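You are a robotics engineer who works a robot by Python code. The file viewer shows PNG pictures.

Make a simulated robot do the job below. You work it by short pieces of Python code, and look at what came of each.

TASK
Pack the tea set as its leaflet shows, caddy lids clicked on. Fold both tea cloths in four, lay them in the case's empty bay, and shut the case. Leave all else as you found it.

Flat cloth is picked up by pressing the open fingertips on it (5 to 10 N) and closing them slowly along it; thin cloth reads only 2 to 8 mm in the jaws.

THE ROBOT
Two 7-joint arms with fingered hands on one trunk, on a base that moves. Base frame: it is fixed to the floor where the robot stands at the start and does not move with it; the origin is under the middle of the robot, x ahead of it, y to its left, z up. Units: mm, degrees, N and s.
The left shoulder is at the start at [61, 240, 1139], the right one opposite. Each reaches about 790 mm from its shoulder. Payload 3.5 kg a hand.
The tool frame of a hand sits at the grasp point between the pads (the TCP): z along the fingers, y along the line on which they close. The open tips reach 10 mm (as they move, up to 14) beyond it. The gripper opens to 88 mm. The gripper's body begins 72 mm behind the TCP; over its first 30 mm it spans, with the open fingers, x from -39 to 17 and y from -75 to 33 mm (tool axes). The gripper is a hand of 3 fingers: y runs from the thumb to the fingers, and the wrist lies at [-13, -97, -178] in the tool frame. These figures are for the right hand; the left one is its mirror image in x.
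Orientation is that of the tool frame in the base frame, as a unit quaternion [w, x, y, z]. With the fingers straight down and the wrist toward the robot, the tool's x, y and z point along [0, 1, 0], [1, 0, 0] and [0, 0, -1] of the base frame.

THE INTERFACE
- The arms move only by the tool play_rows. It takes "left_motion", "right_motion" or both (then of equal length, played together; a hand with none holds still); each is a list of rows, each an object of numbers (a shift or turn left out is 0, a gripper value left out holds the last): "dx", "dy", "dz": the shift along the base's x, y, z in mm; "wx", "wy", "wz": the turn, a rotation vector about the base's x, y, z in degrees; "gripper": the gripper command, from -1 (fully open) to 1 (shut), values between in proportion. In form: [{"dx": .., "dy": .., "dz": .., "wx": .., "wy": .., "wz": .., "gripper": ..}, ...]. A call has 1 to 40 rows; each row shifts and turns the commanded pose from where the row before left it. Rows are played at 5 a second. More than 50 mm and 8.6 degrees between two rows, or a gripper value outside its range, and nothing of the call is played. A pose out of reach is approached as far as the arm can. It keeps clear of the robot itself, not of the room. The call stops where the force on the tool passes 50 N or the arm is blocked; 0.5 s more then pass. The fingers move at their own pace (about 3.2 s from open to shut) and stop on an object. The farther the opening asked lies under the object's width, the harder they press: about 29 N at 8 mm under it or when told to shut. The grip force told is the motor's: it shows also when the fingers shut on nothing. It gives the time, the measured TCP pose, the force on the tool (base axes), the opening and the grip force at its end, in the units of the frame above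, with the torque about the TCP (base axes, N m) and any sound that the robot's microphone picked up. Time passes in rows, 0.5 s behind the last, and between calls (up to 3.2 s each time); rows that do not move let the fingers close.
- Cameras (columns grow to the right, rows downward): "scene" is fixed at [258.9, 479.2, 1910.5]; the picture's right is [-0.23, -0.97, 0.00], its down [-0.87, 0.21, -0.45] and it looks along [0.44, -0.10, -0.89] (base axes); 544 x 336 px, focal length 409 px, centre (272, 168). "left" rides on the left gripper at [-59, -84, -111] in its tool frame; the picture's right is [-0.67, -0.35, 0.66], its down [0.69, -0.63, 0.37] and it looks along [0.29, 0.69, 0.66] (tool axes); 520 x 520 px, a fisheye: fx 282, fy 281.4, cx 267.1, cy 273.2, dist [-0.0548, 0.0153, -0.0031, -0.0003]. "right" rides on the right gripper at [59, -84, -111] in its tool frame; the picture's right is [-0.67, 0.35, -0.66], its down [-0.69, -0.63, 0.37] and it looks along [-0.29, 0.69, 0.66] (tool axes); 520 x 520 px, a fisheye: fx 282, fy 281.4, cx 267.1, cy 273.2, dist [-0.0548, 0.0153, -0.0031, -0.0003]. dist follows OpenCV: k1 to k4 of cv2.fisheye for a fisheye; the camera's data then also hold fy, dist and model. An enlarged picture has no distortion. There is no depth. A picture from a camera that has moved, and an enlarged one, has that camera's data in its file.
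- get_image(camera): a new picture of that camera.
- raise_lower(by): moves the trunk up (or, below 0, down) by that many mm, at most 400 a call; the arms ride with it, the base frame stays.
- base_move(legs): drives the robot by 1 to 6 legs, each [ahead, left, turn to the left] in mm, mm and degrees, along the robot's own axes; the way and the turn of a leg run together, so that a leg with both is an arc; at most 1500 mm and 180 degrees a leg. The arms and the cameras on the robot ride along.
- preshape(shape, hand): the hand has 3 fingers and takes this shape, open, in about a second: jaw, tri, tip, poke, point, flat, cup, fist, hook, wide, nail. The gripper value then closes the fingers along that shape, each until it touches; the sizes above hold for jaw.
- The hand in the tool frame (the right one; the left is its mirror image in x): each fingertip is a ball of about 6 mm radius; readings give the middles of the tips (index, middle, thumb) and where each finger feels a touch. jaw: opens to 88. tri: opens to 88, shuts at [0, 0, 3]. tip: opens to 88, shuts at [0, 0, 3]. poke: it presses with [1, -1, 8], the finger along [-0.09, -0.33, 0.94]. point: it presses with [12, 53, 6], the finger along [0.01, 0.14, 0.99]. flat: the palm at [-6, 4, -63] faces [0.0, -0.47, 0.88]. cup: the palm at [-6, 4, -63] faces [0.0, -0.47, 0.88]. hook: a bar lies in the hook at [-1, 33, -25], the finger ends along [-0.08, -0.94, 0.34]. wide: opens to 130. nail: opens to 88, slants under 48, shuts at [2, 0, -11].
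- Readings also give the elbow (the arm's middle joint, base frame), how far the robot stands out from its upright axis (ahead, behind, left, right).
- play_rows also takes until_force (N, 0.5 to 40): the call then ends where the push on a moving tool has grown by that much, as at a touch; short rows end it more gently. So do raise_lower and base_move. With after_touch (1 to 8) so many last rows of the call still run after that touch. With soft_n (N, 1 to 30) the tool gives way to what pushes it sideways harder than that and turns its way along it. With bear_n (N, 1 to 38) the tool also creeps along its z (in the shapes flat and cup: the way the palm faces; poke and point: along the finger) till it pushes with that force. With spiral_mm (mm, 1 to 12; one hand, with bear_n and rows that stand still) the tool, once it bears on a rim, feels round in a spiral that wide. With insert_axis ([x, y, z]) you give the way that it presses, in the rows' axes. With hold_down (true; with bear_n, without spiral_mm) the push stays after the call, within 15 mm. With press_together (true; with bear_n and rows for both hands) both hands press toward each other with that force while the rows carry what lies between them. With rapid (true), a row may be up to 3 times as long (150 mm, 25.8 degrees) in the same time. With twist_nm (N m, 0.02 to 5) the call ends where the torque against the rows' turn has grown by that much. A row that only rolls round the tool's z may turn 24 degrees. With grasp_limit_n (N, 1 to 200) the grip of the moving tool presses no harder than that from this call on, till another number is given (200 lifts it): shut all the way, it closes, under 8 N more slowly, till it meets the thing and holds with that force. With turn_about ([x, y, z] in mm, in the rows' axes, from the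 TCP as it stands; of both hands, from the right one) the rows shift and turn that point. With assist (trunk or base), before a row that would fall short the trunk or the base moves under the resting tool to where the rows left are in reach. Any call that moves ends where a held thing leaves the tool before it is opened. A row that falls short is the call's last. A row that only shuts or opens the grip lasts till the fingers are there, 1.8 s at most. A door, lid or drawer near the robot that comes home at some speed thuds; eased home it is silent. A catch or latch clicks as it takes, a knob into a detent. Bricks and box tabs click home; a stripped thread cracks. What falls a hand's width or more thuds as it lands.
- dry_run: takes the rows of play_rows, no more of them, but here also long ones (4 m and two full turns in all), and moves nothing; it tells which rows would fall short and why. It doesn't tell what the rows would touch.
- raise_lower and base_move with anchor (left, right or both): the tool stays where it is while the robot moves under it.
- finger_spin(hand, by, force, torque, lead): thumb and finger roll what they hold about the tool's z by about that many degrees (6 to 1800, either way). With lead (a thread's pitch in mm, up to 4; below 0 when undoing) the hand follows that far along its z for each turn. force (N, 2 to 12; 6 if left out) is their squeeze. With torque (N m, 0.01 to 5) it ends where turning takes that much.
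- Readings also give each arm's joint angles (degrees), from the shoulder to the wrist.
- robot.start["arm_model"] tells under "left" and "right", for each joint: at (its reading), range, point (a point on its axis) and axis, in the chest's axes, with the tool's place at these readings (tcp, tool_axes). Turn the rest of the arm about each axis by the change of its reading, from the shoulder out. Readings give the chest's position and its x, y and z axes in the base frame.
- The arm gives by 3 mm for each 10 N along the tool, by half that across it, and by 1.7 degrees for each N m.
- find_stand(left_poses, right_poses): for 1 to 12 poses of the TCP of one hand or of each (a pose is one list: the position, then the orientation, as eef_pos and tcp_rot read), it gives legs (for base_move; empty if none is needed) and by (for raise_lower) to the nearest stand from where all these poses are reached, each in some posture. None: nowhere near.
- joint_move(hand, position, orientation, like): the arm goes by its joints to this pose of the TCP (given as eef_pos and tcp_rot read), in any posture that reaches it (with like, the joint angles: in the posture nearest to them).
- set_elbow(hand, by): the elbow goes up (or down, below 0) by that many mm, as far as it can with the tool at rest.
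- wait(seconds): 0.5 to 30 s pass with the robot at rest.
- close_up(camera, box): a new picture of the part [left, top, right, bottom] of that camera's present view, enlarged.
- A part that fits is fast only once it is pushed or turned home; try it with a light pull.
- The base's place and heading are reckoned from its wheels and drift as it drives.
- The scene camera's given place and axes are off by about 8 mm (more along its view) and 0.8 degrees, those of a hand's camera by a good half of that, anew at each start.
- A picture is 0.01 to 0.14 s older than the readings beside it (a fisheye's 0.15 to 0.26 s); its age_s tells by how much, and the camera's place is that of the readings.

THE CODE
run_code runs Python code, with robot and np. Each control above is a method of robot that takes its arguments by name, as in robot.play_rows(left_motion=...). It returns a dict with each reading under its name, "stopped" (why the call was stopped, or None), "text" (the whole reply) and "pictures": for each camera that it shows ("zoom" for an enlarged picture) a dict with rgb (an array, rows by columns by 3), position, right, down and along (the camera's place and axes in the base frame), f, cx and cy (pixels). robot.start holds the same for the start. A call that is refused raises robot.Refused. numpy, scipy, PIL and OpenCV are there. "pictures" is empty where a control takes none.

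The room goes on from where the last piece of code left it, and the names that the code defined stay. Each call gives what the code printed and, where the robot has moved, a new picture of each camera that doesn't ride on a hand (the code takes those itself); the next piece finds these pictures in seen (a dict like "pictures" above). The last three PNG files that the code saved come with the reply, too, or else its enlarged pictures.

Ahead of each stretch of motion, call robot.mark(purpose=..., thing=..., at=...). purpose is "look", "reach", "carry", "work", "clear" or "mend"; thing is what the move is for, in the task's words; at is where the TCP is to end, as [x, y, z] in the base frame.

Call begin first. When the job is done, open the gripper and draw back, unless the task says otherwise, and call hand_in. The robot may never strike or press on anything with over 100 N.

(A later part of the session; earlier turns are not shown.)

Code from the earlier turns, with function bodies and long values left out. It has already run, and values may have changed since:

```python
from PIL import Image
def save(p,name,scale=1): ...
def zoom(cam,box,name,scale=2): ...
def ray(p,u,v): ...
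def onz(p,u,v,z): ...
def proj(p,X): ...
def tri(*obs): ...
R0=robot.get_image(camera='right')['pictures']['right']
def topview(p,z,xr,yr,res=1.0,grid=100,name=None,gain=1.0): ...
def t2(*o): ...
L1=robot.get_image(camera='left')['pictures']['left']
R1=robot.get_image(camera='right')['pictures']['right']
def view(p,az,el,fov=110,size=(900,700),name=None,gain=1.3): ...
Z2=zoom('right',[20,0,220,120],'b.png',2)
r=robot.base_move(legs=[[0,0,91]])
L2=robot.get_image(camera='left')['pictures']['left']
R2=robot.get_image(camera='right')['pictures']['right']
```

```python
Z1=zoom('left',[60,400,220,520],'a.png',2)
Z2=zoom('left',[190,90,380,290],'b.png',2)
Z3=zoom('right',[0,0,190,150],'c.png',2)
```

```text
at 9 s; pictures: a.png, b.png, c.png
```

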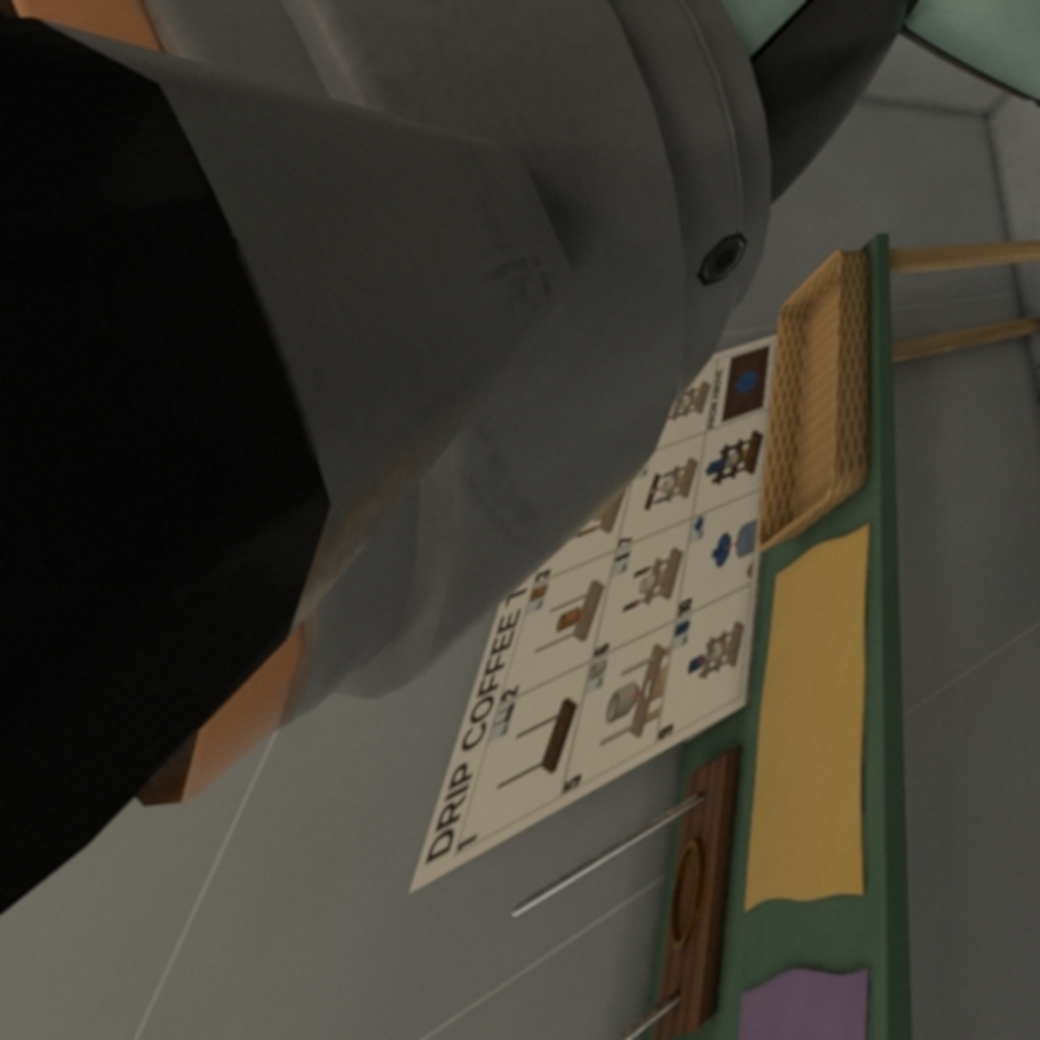

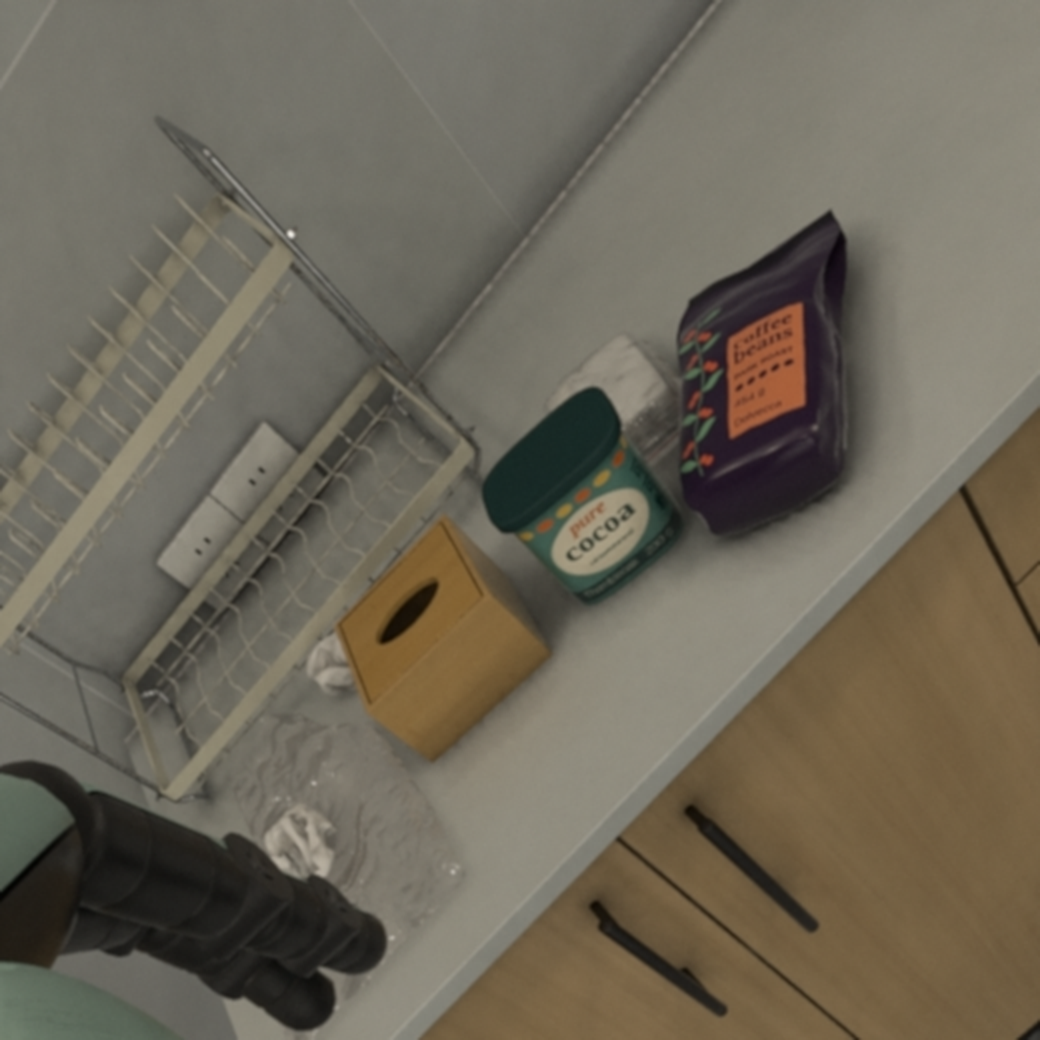

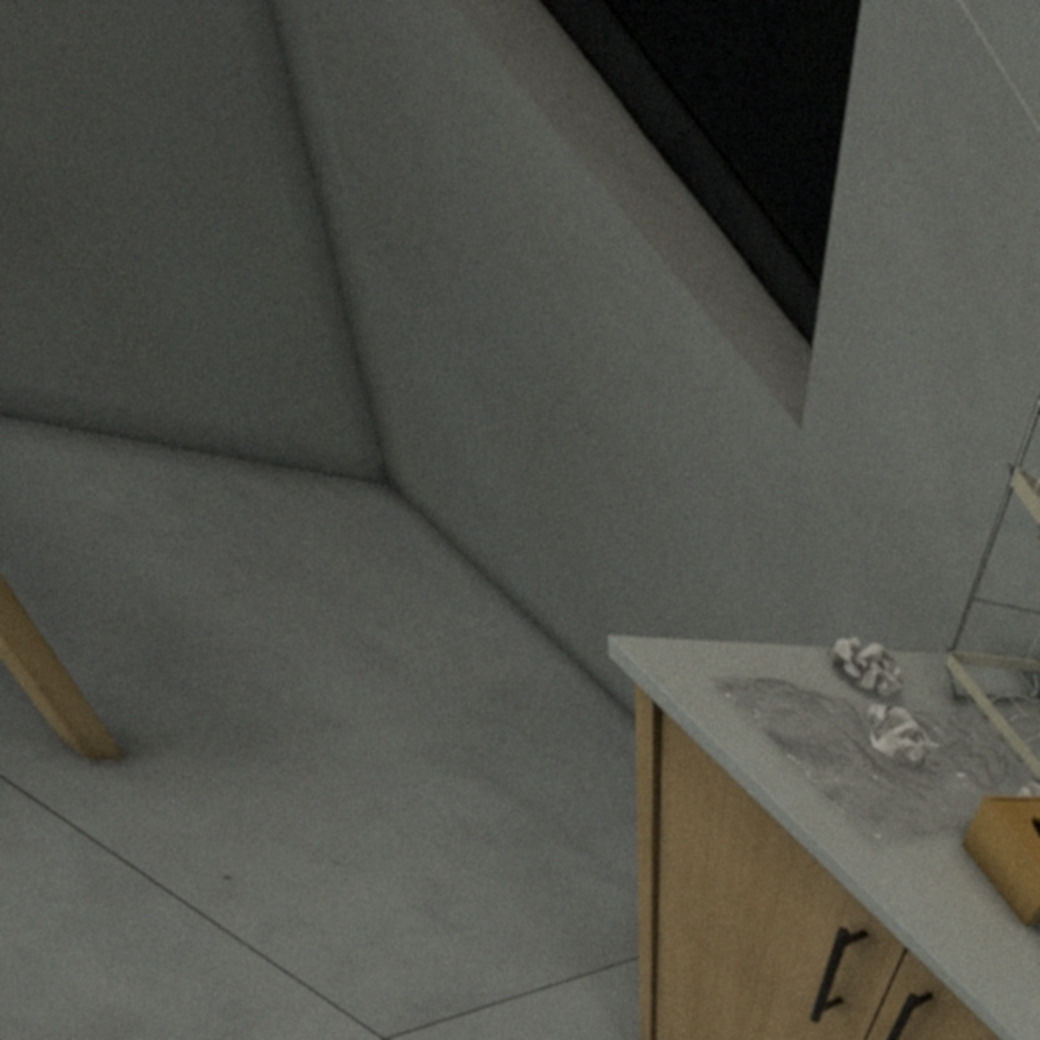

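```python
V=view(R1,35,-30,70,(1100,800),'a.png',1.6)
V2=view(L1,68,-25,60,(1100,800),'b.png',1.6)
V3=view(R0,80,-35,70,(1100,800),'c.png',1.6)
```

```text
at 9 s; pictures: a.png, b.png, c.png
```

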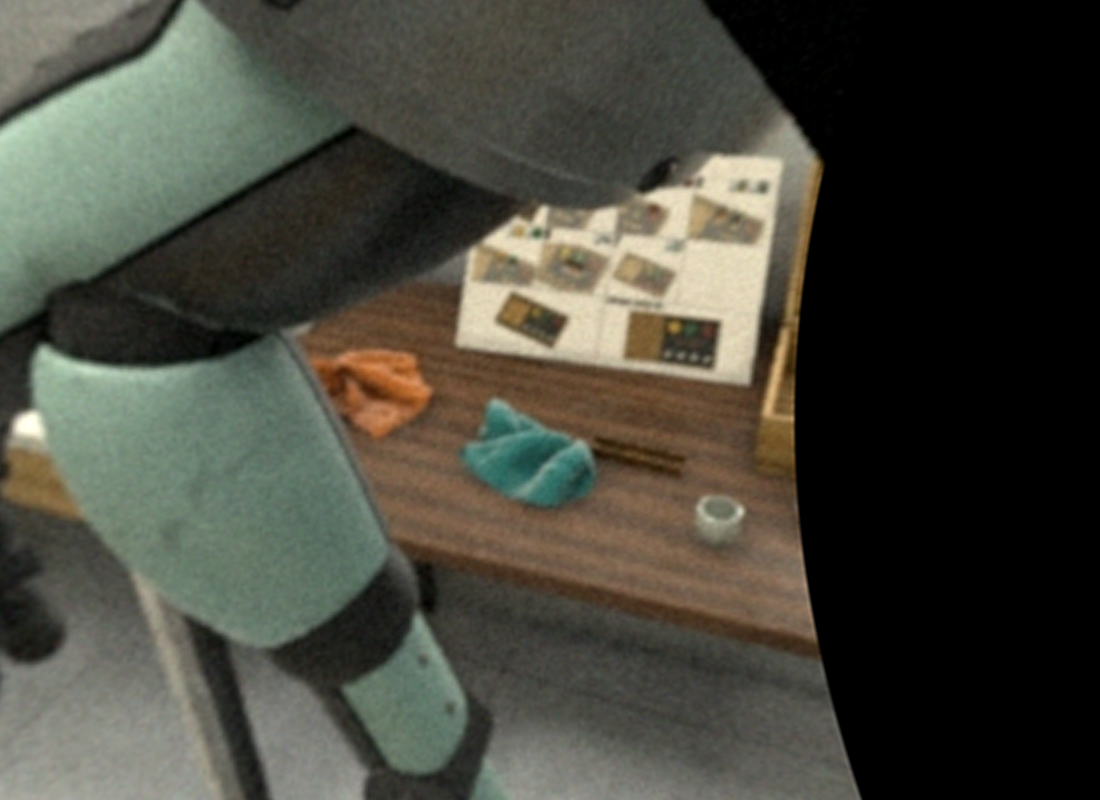

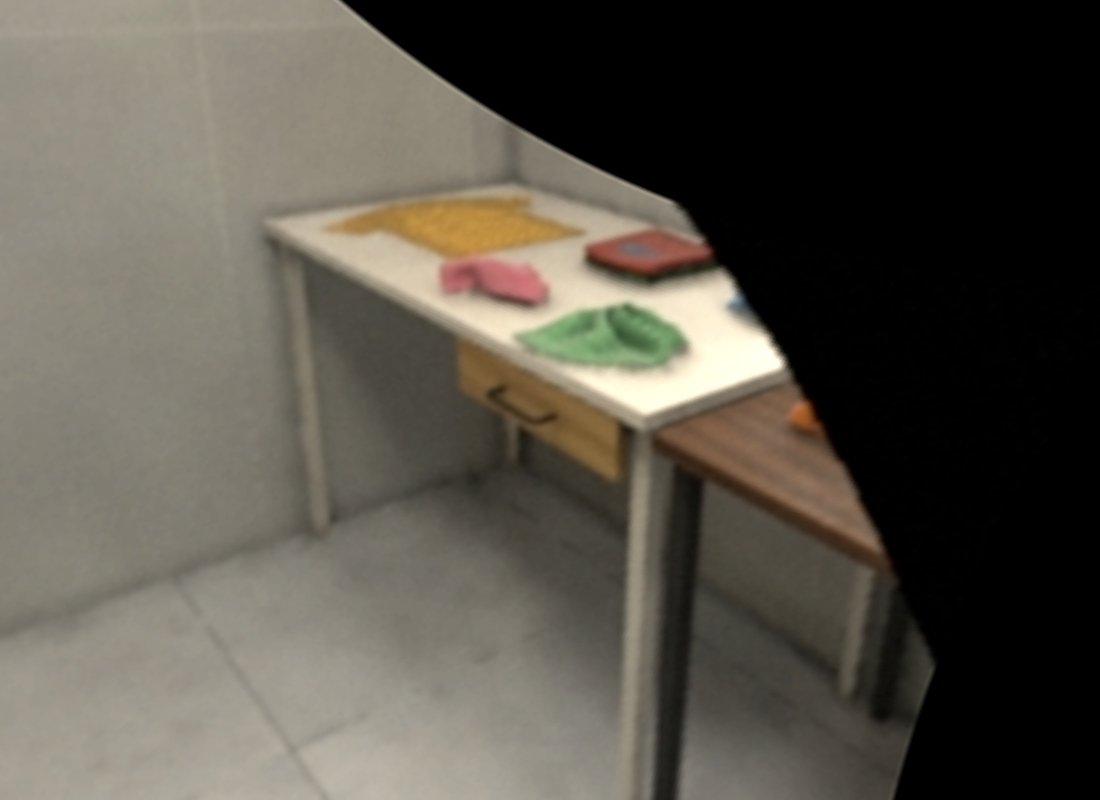

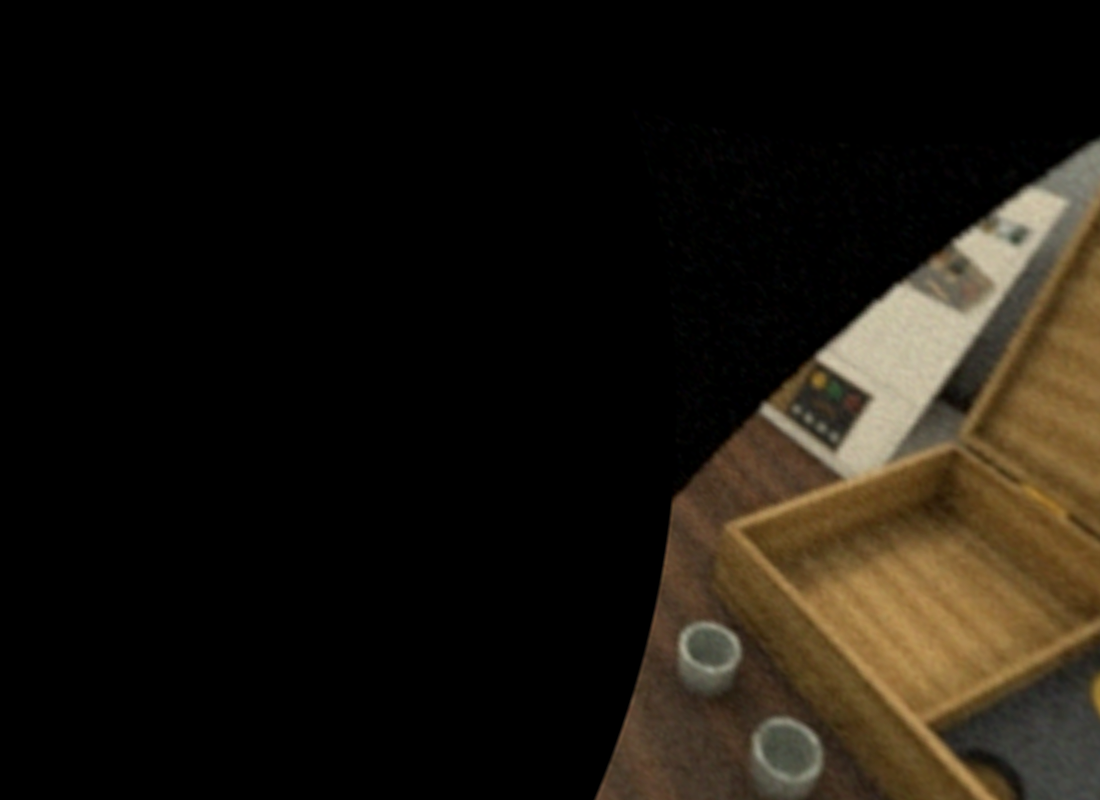

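```python
robot.mark(purpose='look',thing='pot and green caddy (search the room)',at=[380,-380,1155])
r=robot.base_move(legs=[[120,0,95]]); print(r['robot x, y, heading'],r['stopped'])
L3=robot.get_image(camera='left')['pictures']['left']; R3=robot.get_image(camera='right')['pictures']['right']
save(L3,'a.png',2); save(R3,'b.png',2)
```

```text
[-84.5, -135.0, -69.2] None
at 14 s; pictures: scene, a.png, b.png
```

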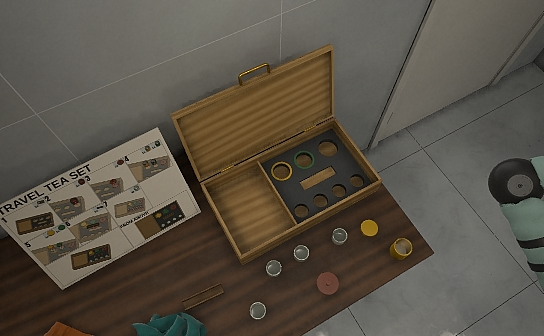

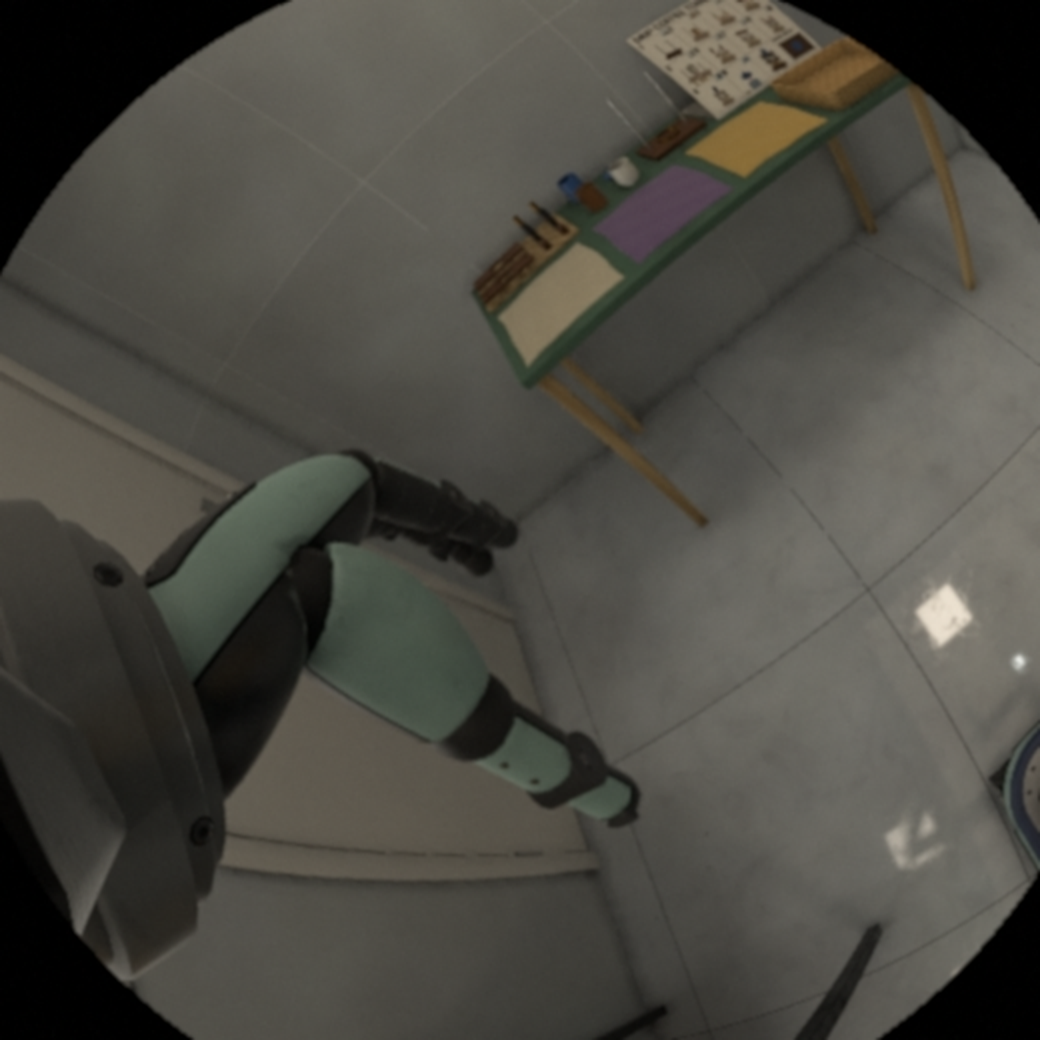

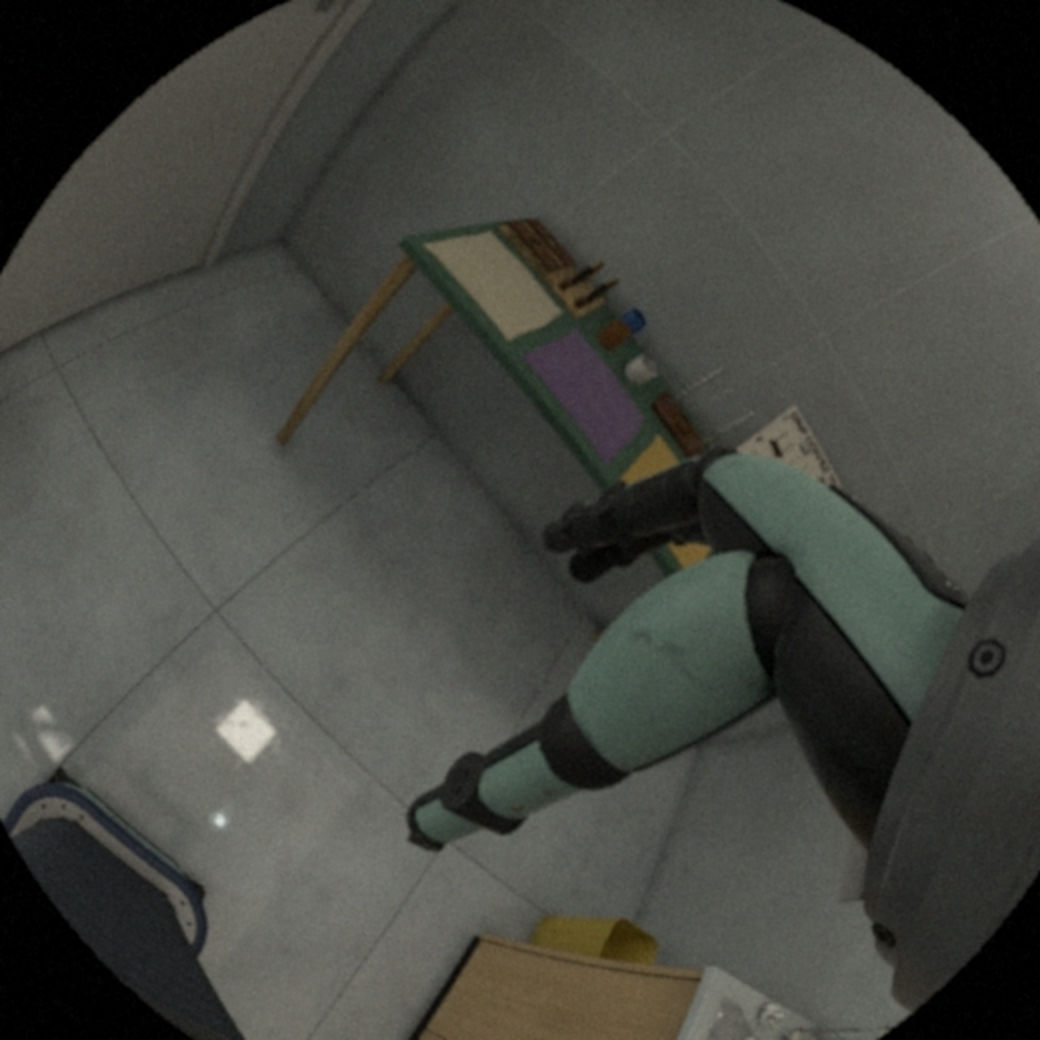

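```python
Z1=zoom('left',[230,40,370,170],'a.png',2)
Z2=zoom('left',[200,440,440,520],'b.png',2)
Z3=zoom('left',[360,0,470,80],'c.png',2)
```

```text
at 14 s; pictures: a.png, b.png, c.png
```

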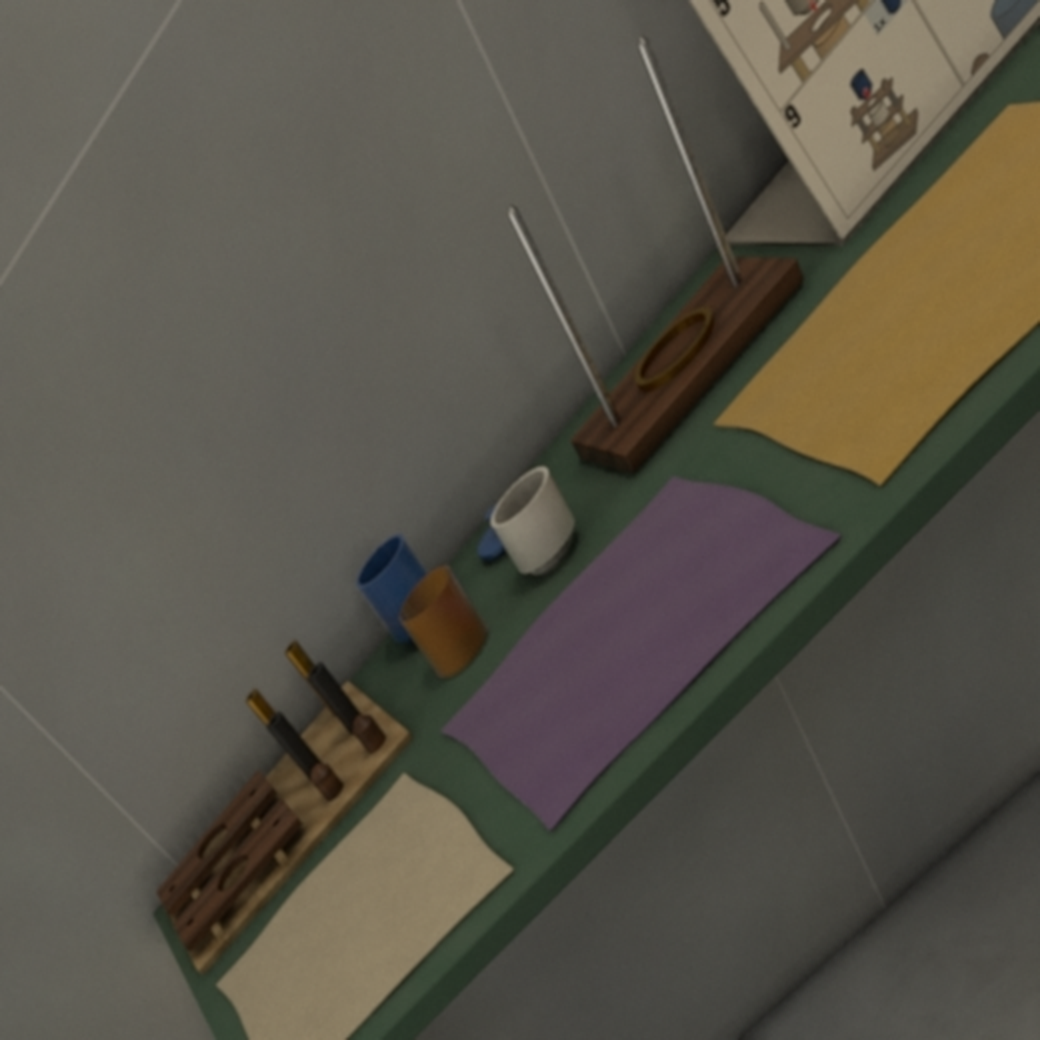

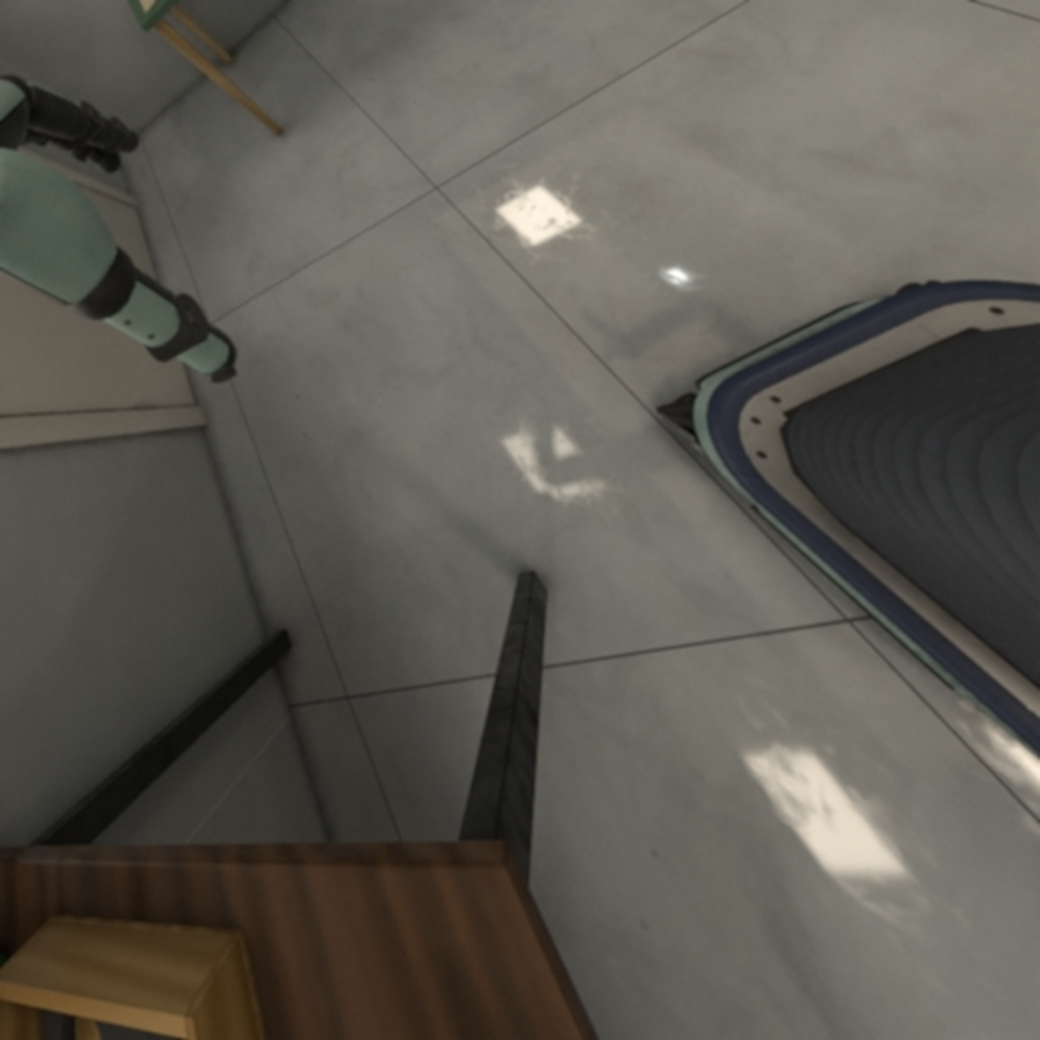

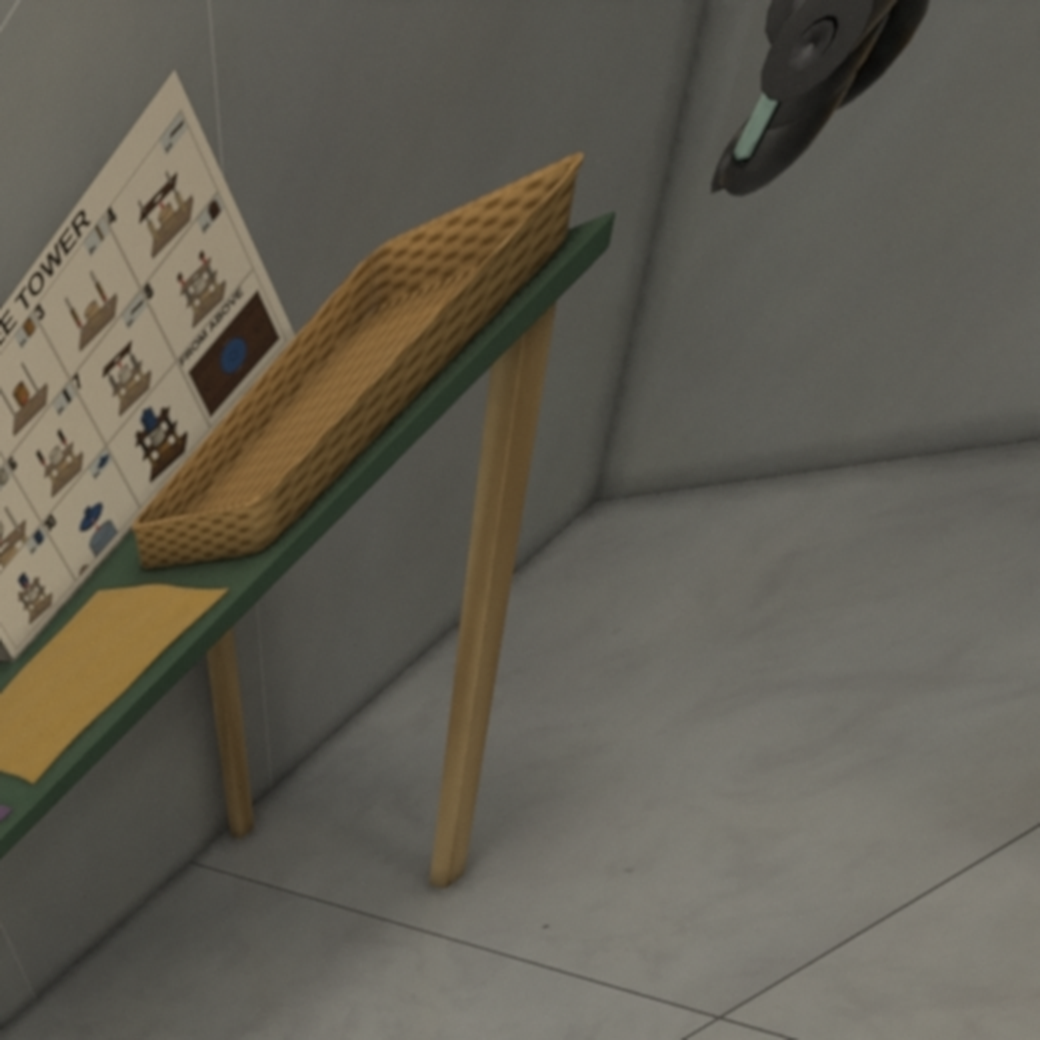

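```python
P=onz(Z2,0/2,955/2,760); print(P, proj(L3,P))
Z4=zoom('left',[110,480,300,520],'a.png',2)
Z5=zoom('left',[170,505,260,520],'b.png',2)
print(Z4['f'],Z4['cx'],Z4['cy'])
```

```text
[1002.82685213  133.1411163   760.        ] [[212.96691975 562.69837814]]
430.2 445.4 -295.0
at 14 s; pictures: a.png, b.png
```

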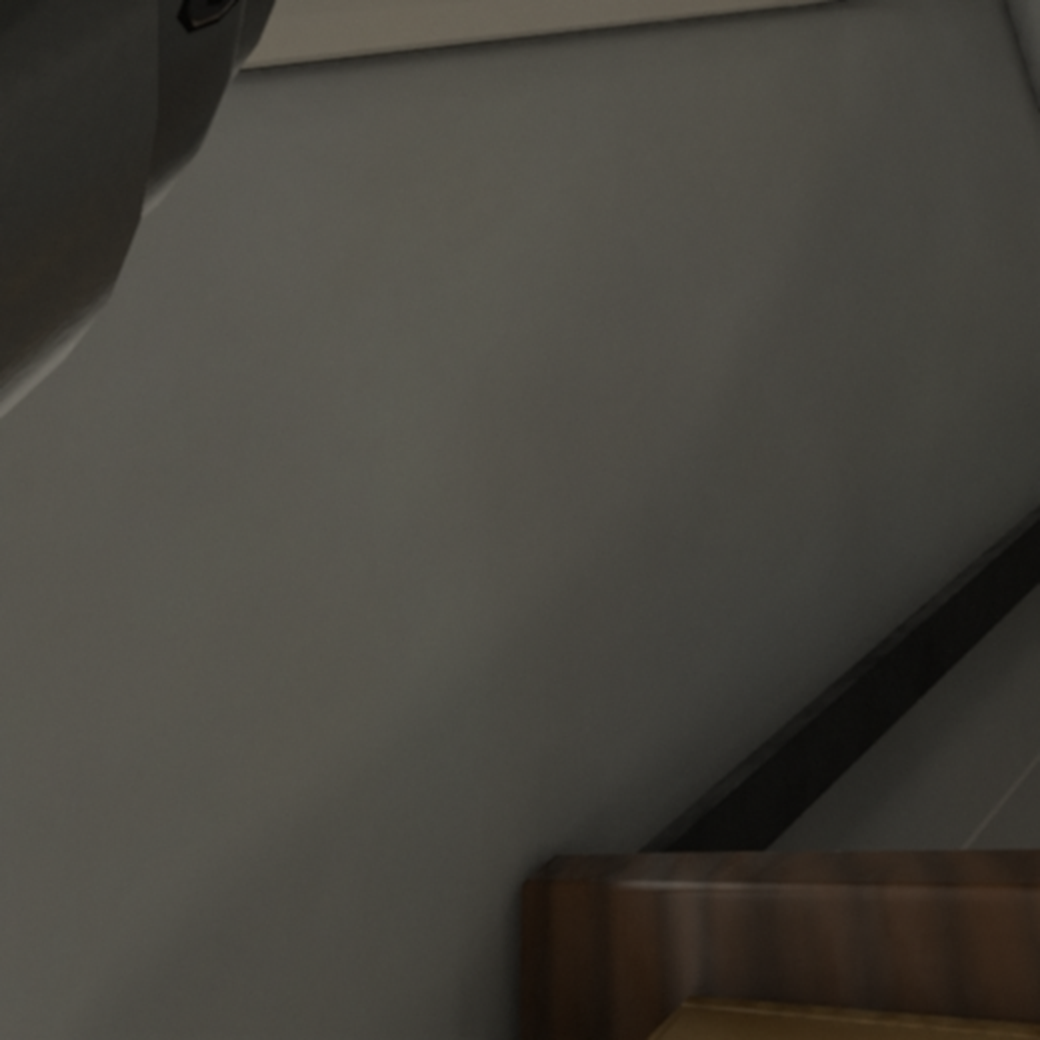

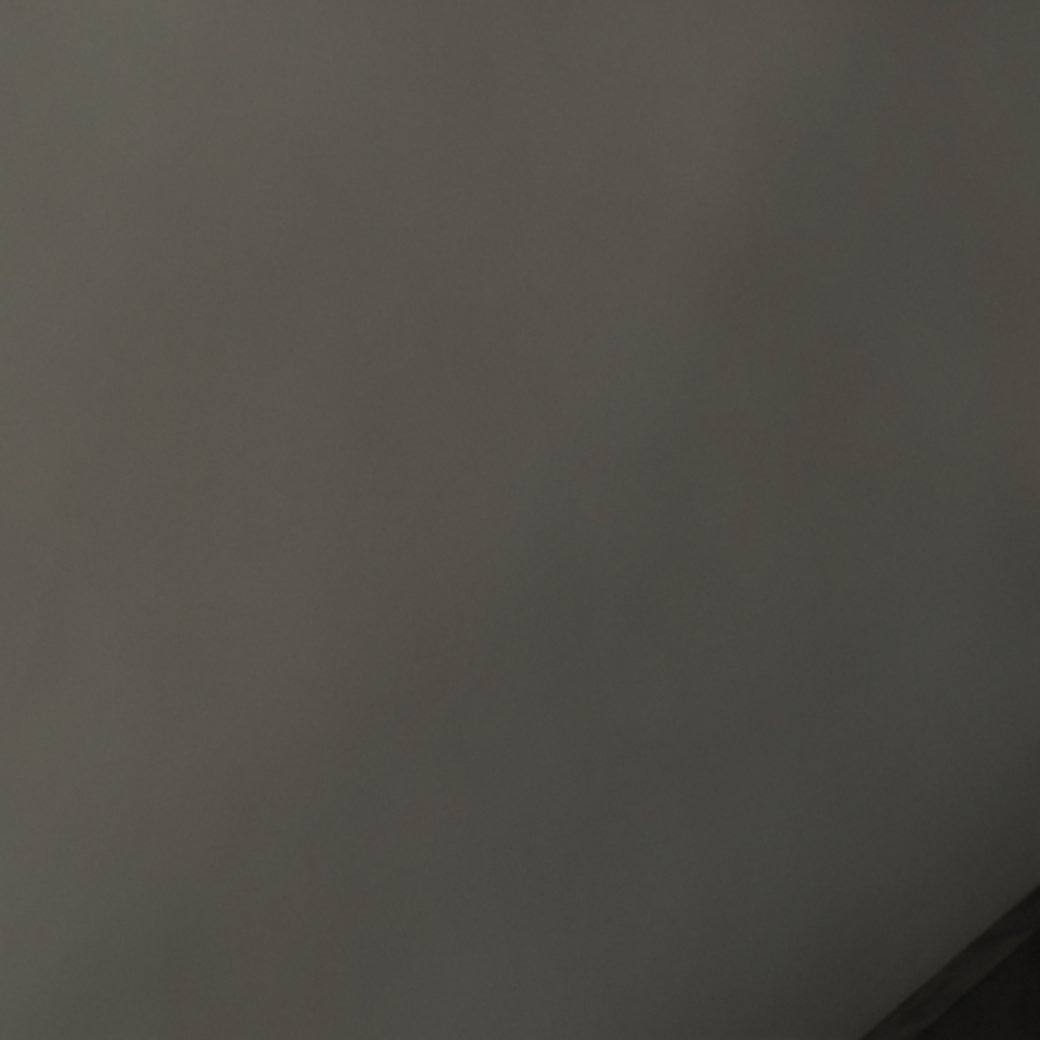

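```python
Z4=zoom('left',[60,500,380,520],'a.png',2)
print(Z4['f'],Z4['cx'],Z4['cy'],proj(Z4,P))
u,v=proj(Z4,P)[0]
im=np.asarray(Z4['rgb']); c=im[max(0,int(v)-60):int(v)+60,max(0,int(u)-80):int(u)+80]
Image.fromarray(np.clip(c*2.0,0,255).astype(np.uint8)).resize((c.shape[1]*6,c.shape[0]*6),Image.BICUBIC).save('b.png')
```

```text
185.5 397.7 121.9 [[330.54606128 481.7983872 ]]
at 14 s; pictures: a.png, b.png
```

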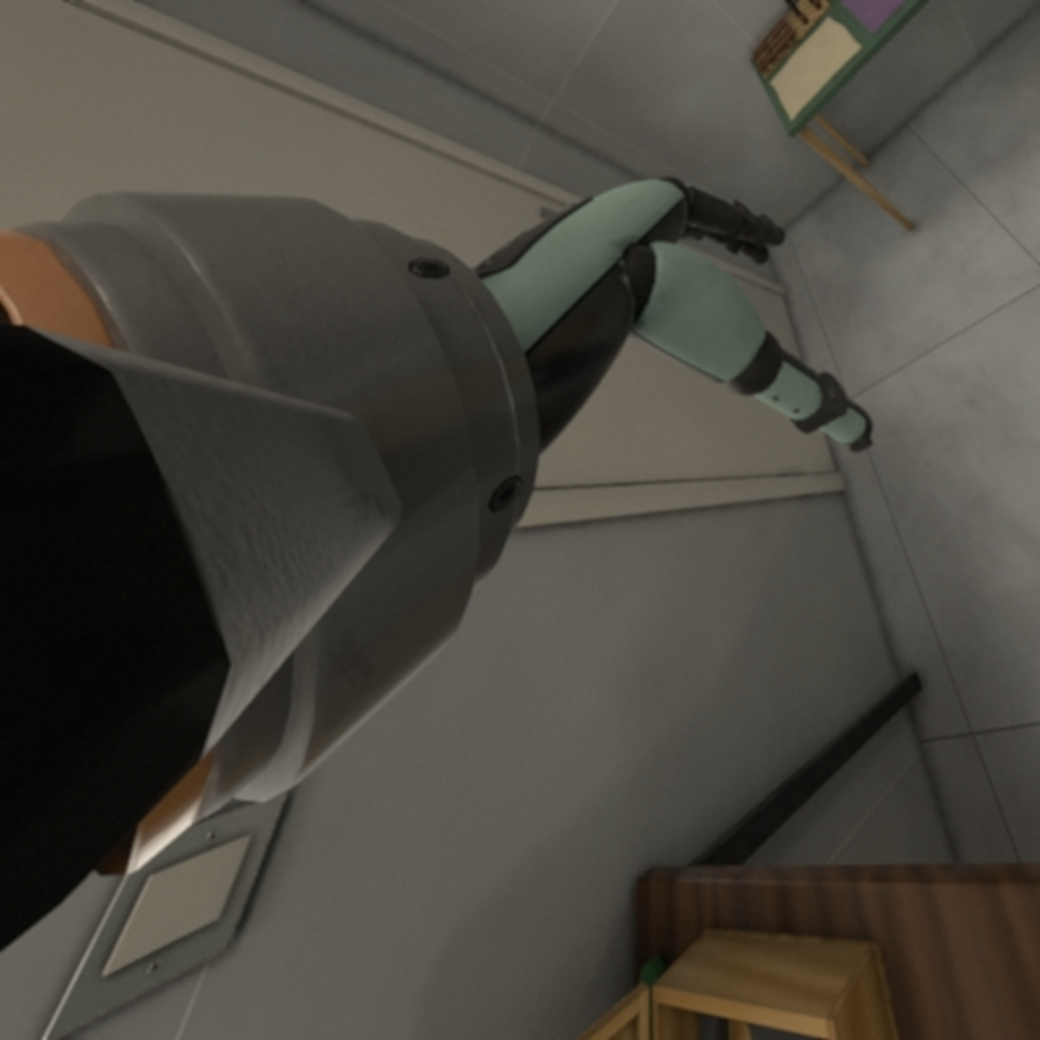

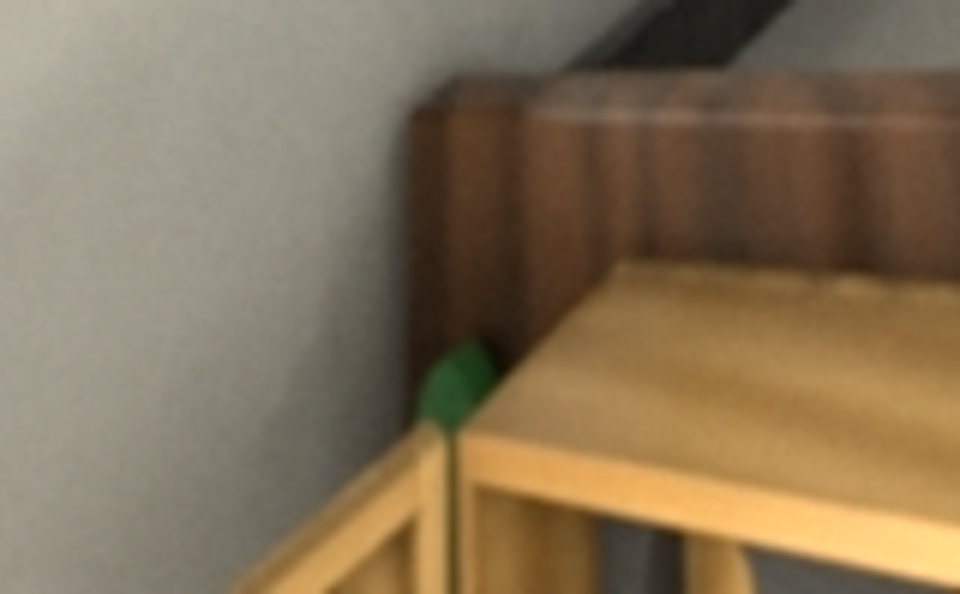

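```python
ZA=zoom('scene',[165,35,275,135],'a.png',2)
ZB=zoom('scene',[190,150,300,275],'b.png',2)
ZC=zoom('scene',[255,105,395,230],'c.png',2)
for z in (735,745,755):
    print(z,[onz(Z4,u/2,v/2,z).round() for u,v in [(638,878),(707,931),(876,944),(655,962)]], [onz(Z2,u/2,v/2,z).round() for u,v in [(503,862),(52,919),(238,933)]])
```

```text
735 [array([1105.,  112.,  735.]), array([949., 108., 735.]), array([694.,  42., 735.]), array([1051.,  159.,  735.])] [array([459., -53., 735.]), array([947., 108., 735.]), array([697.,  43., 735.])]
745 [array([1090.,  104.,  745.]), array([936., 100., 745.]), array([686.,  35., 745.]), array([1037.,  150.,  745.])] [array([456., -58., 745.]), array([935., 100., 745.]), array([689.,  36., 745.])]
755 [array([1074.,   95.,  755.]), array([924.,  92., 755.]), array([679.,  28., 755.]), array([1023.,  140.,  755.])] [array([452., -63., 755.]), array([923.,  92., 755.]), array([681.,  29., 755.])]
at 14 s; pictures: a.png, b.png, c.png
```

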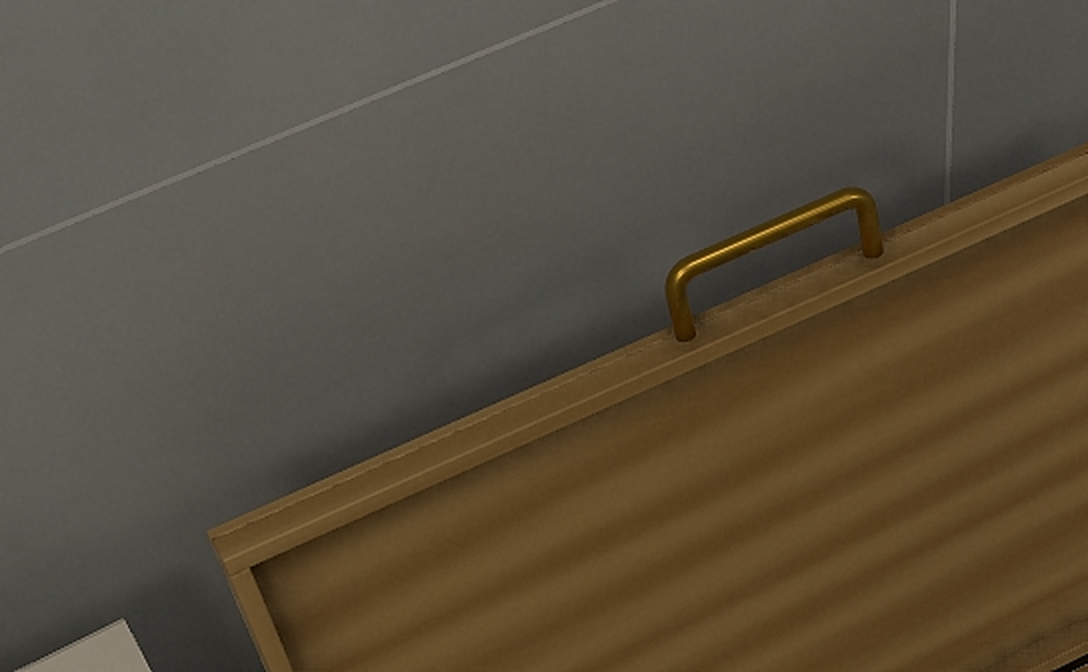

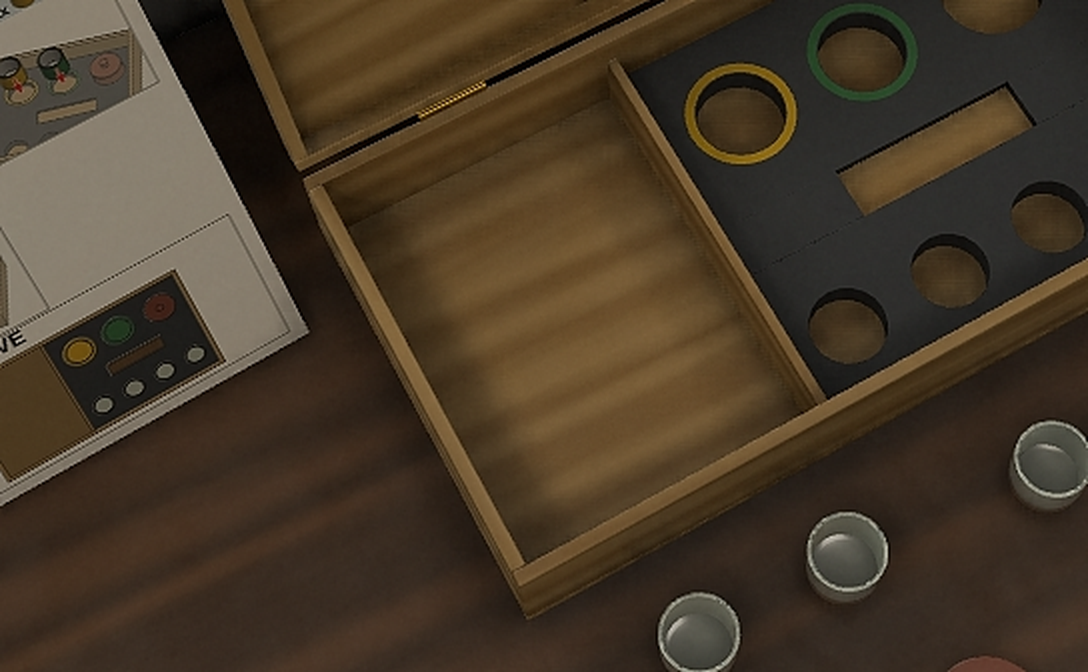

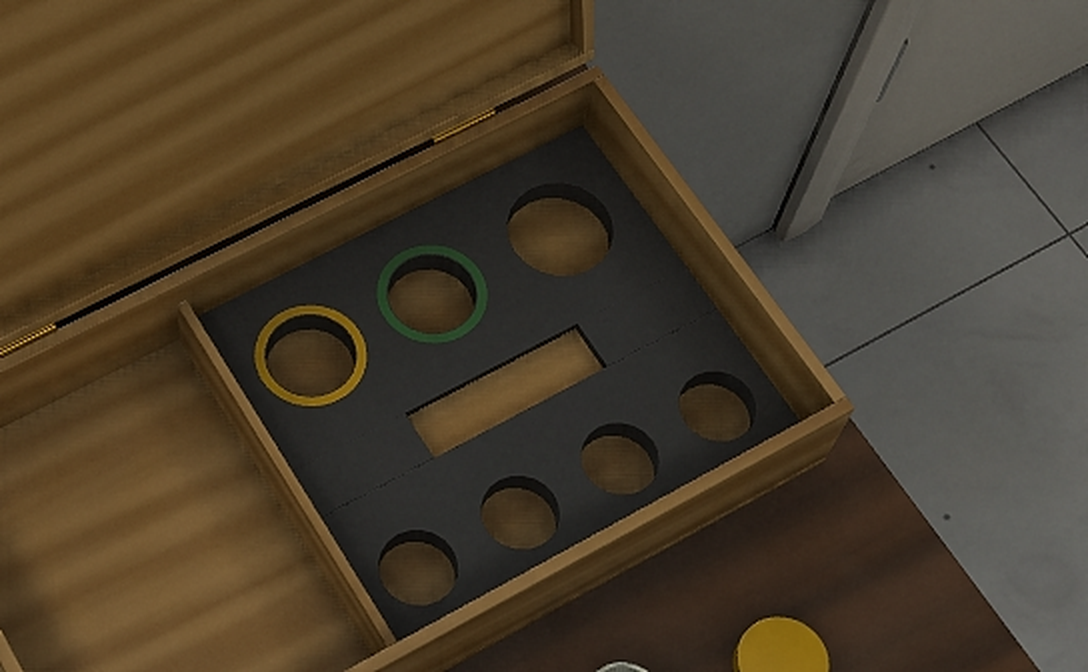

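```python
ims=[]
for b in ([196,150,256,187],[245,130,305,167],[285,105,345,142]):
    p=robot.close_up(camera='scene',box=b)['pictures']['zoom']
    ims.append((255*(np.clip(np.asarray(p['rgb'])/255.*2.5,0,1))**0.6).astype(np.uint8))
for i in range(3): Image.fromarray(ims[i]).resize((1088,672),Image.LANCZOS).save('abc'[i]+'.png')
```

```text
at 14 s; pictures: a.png, b.png, c.png
```

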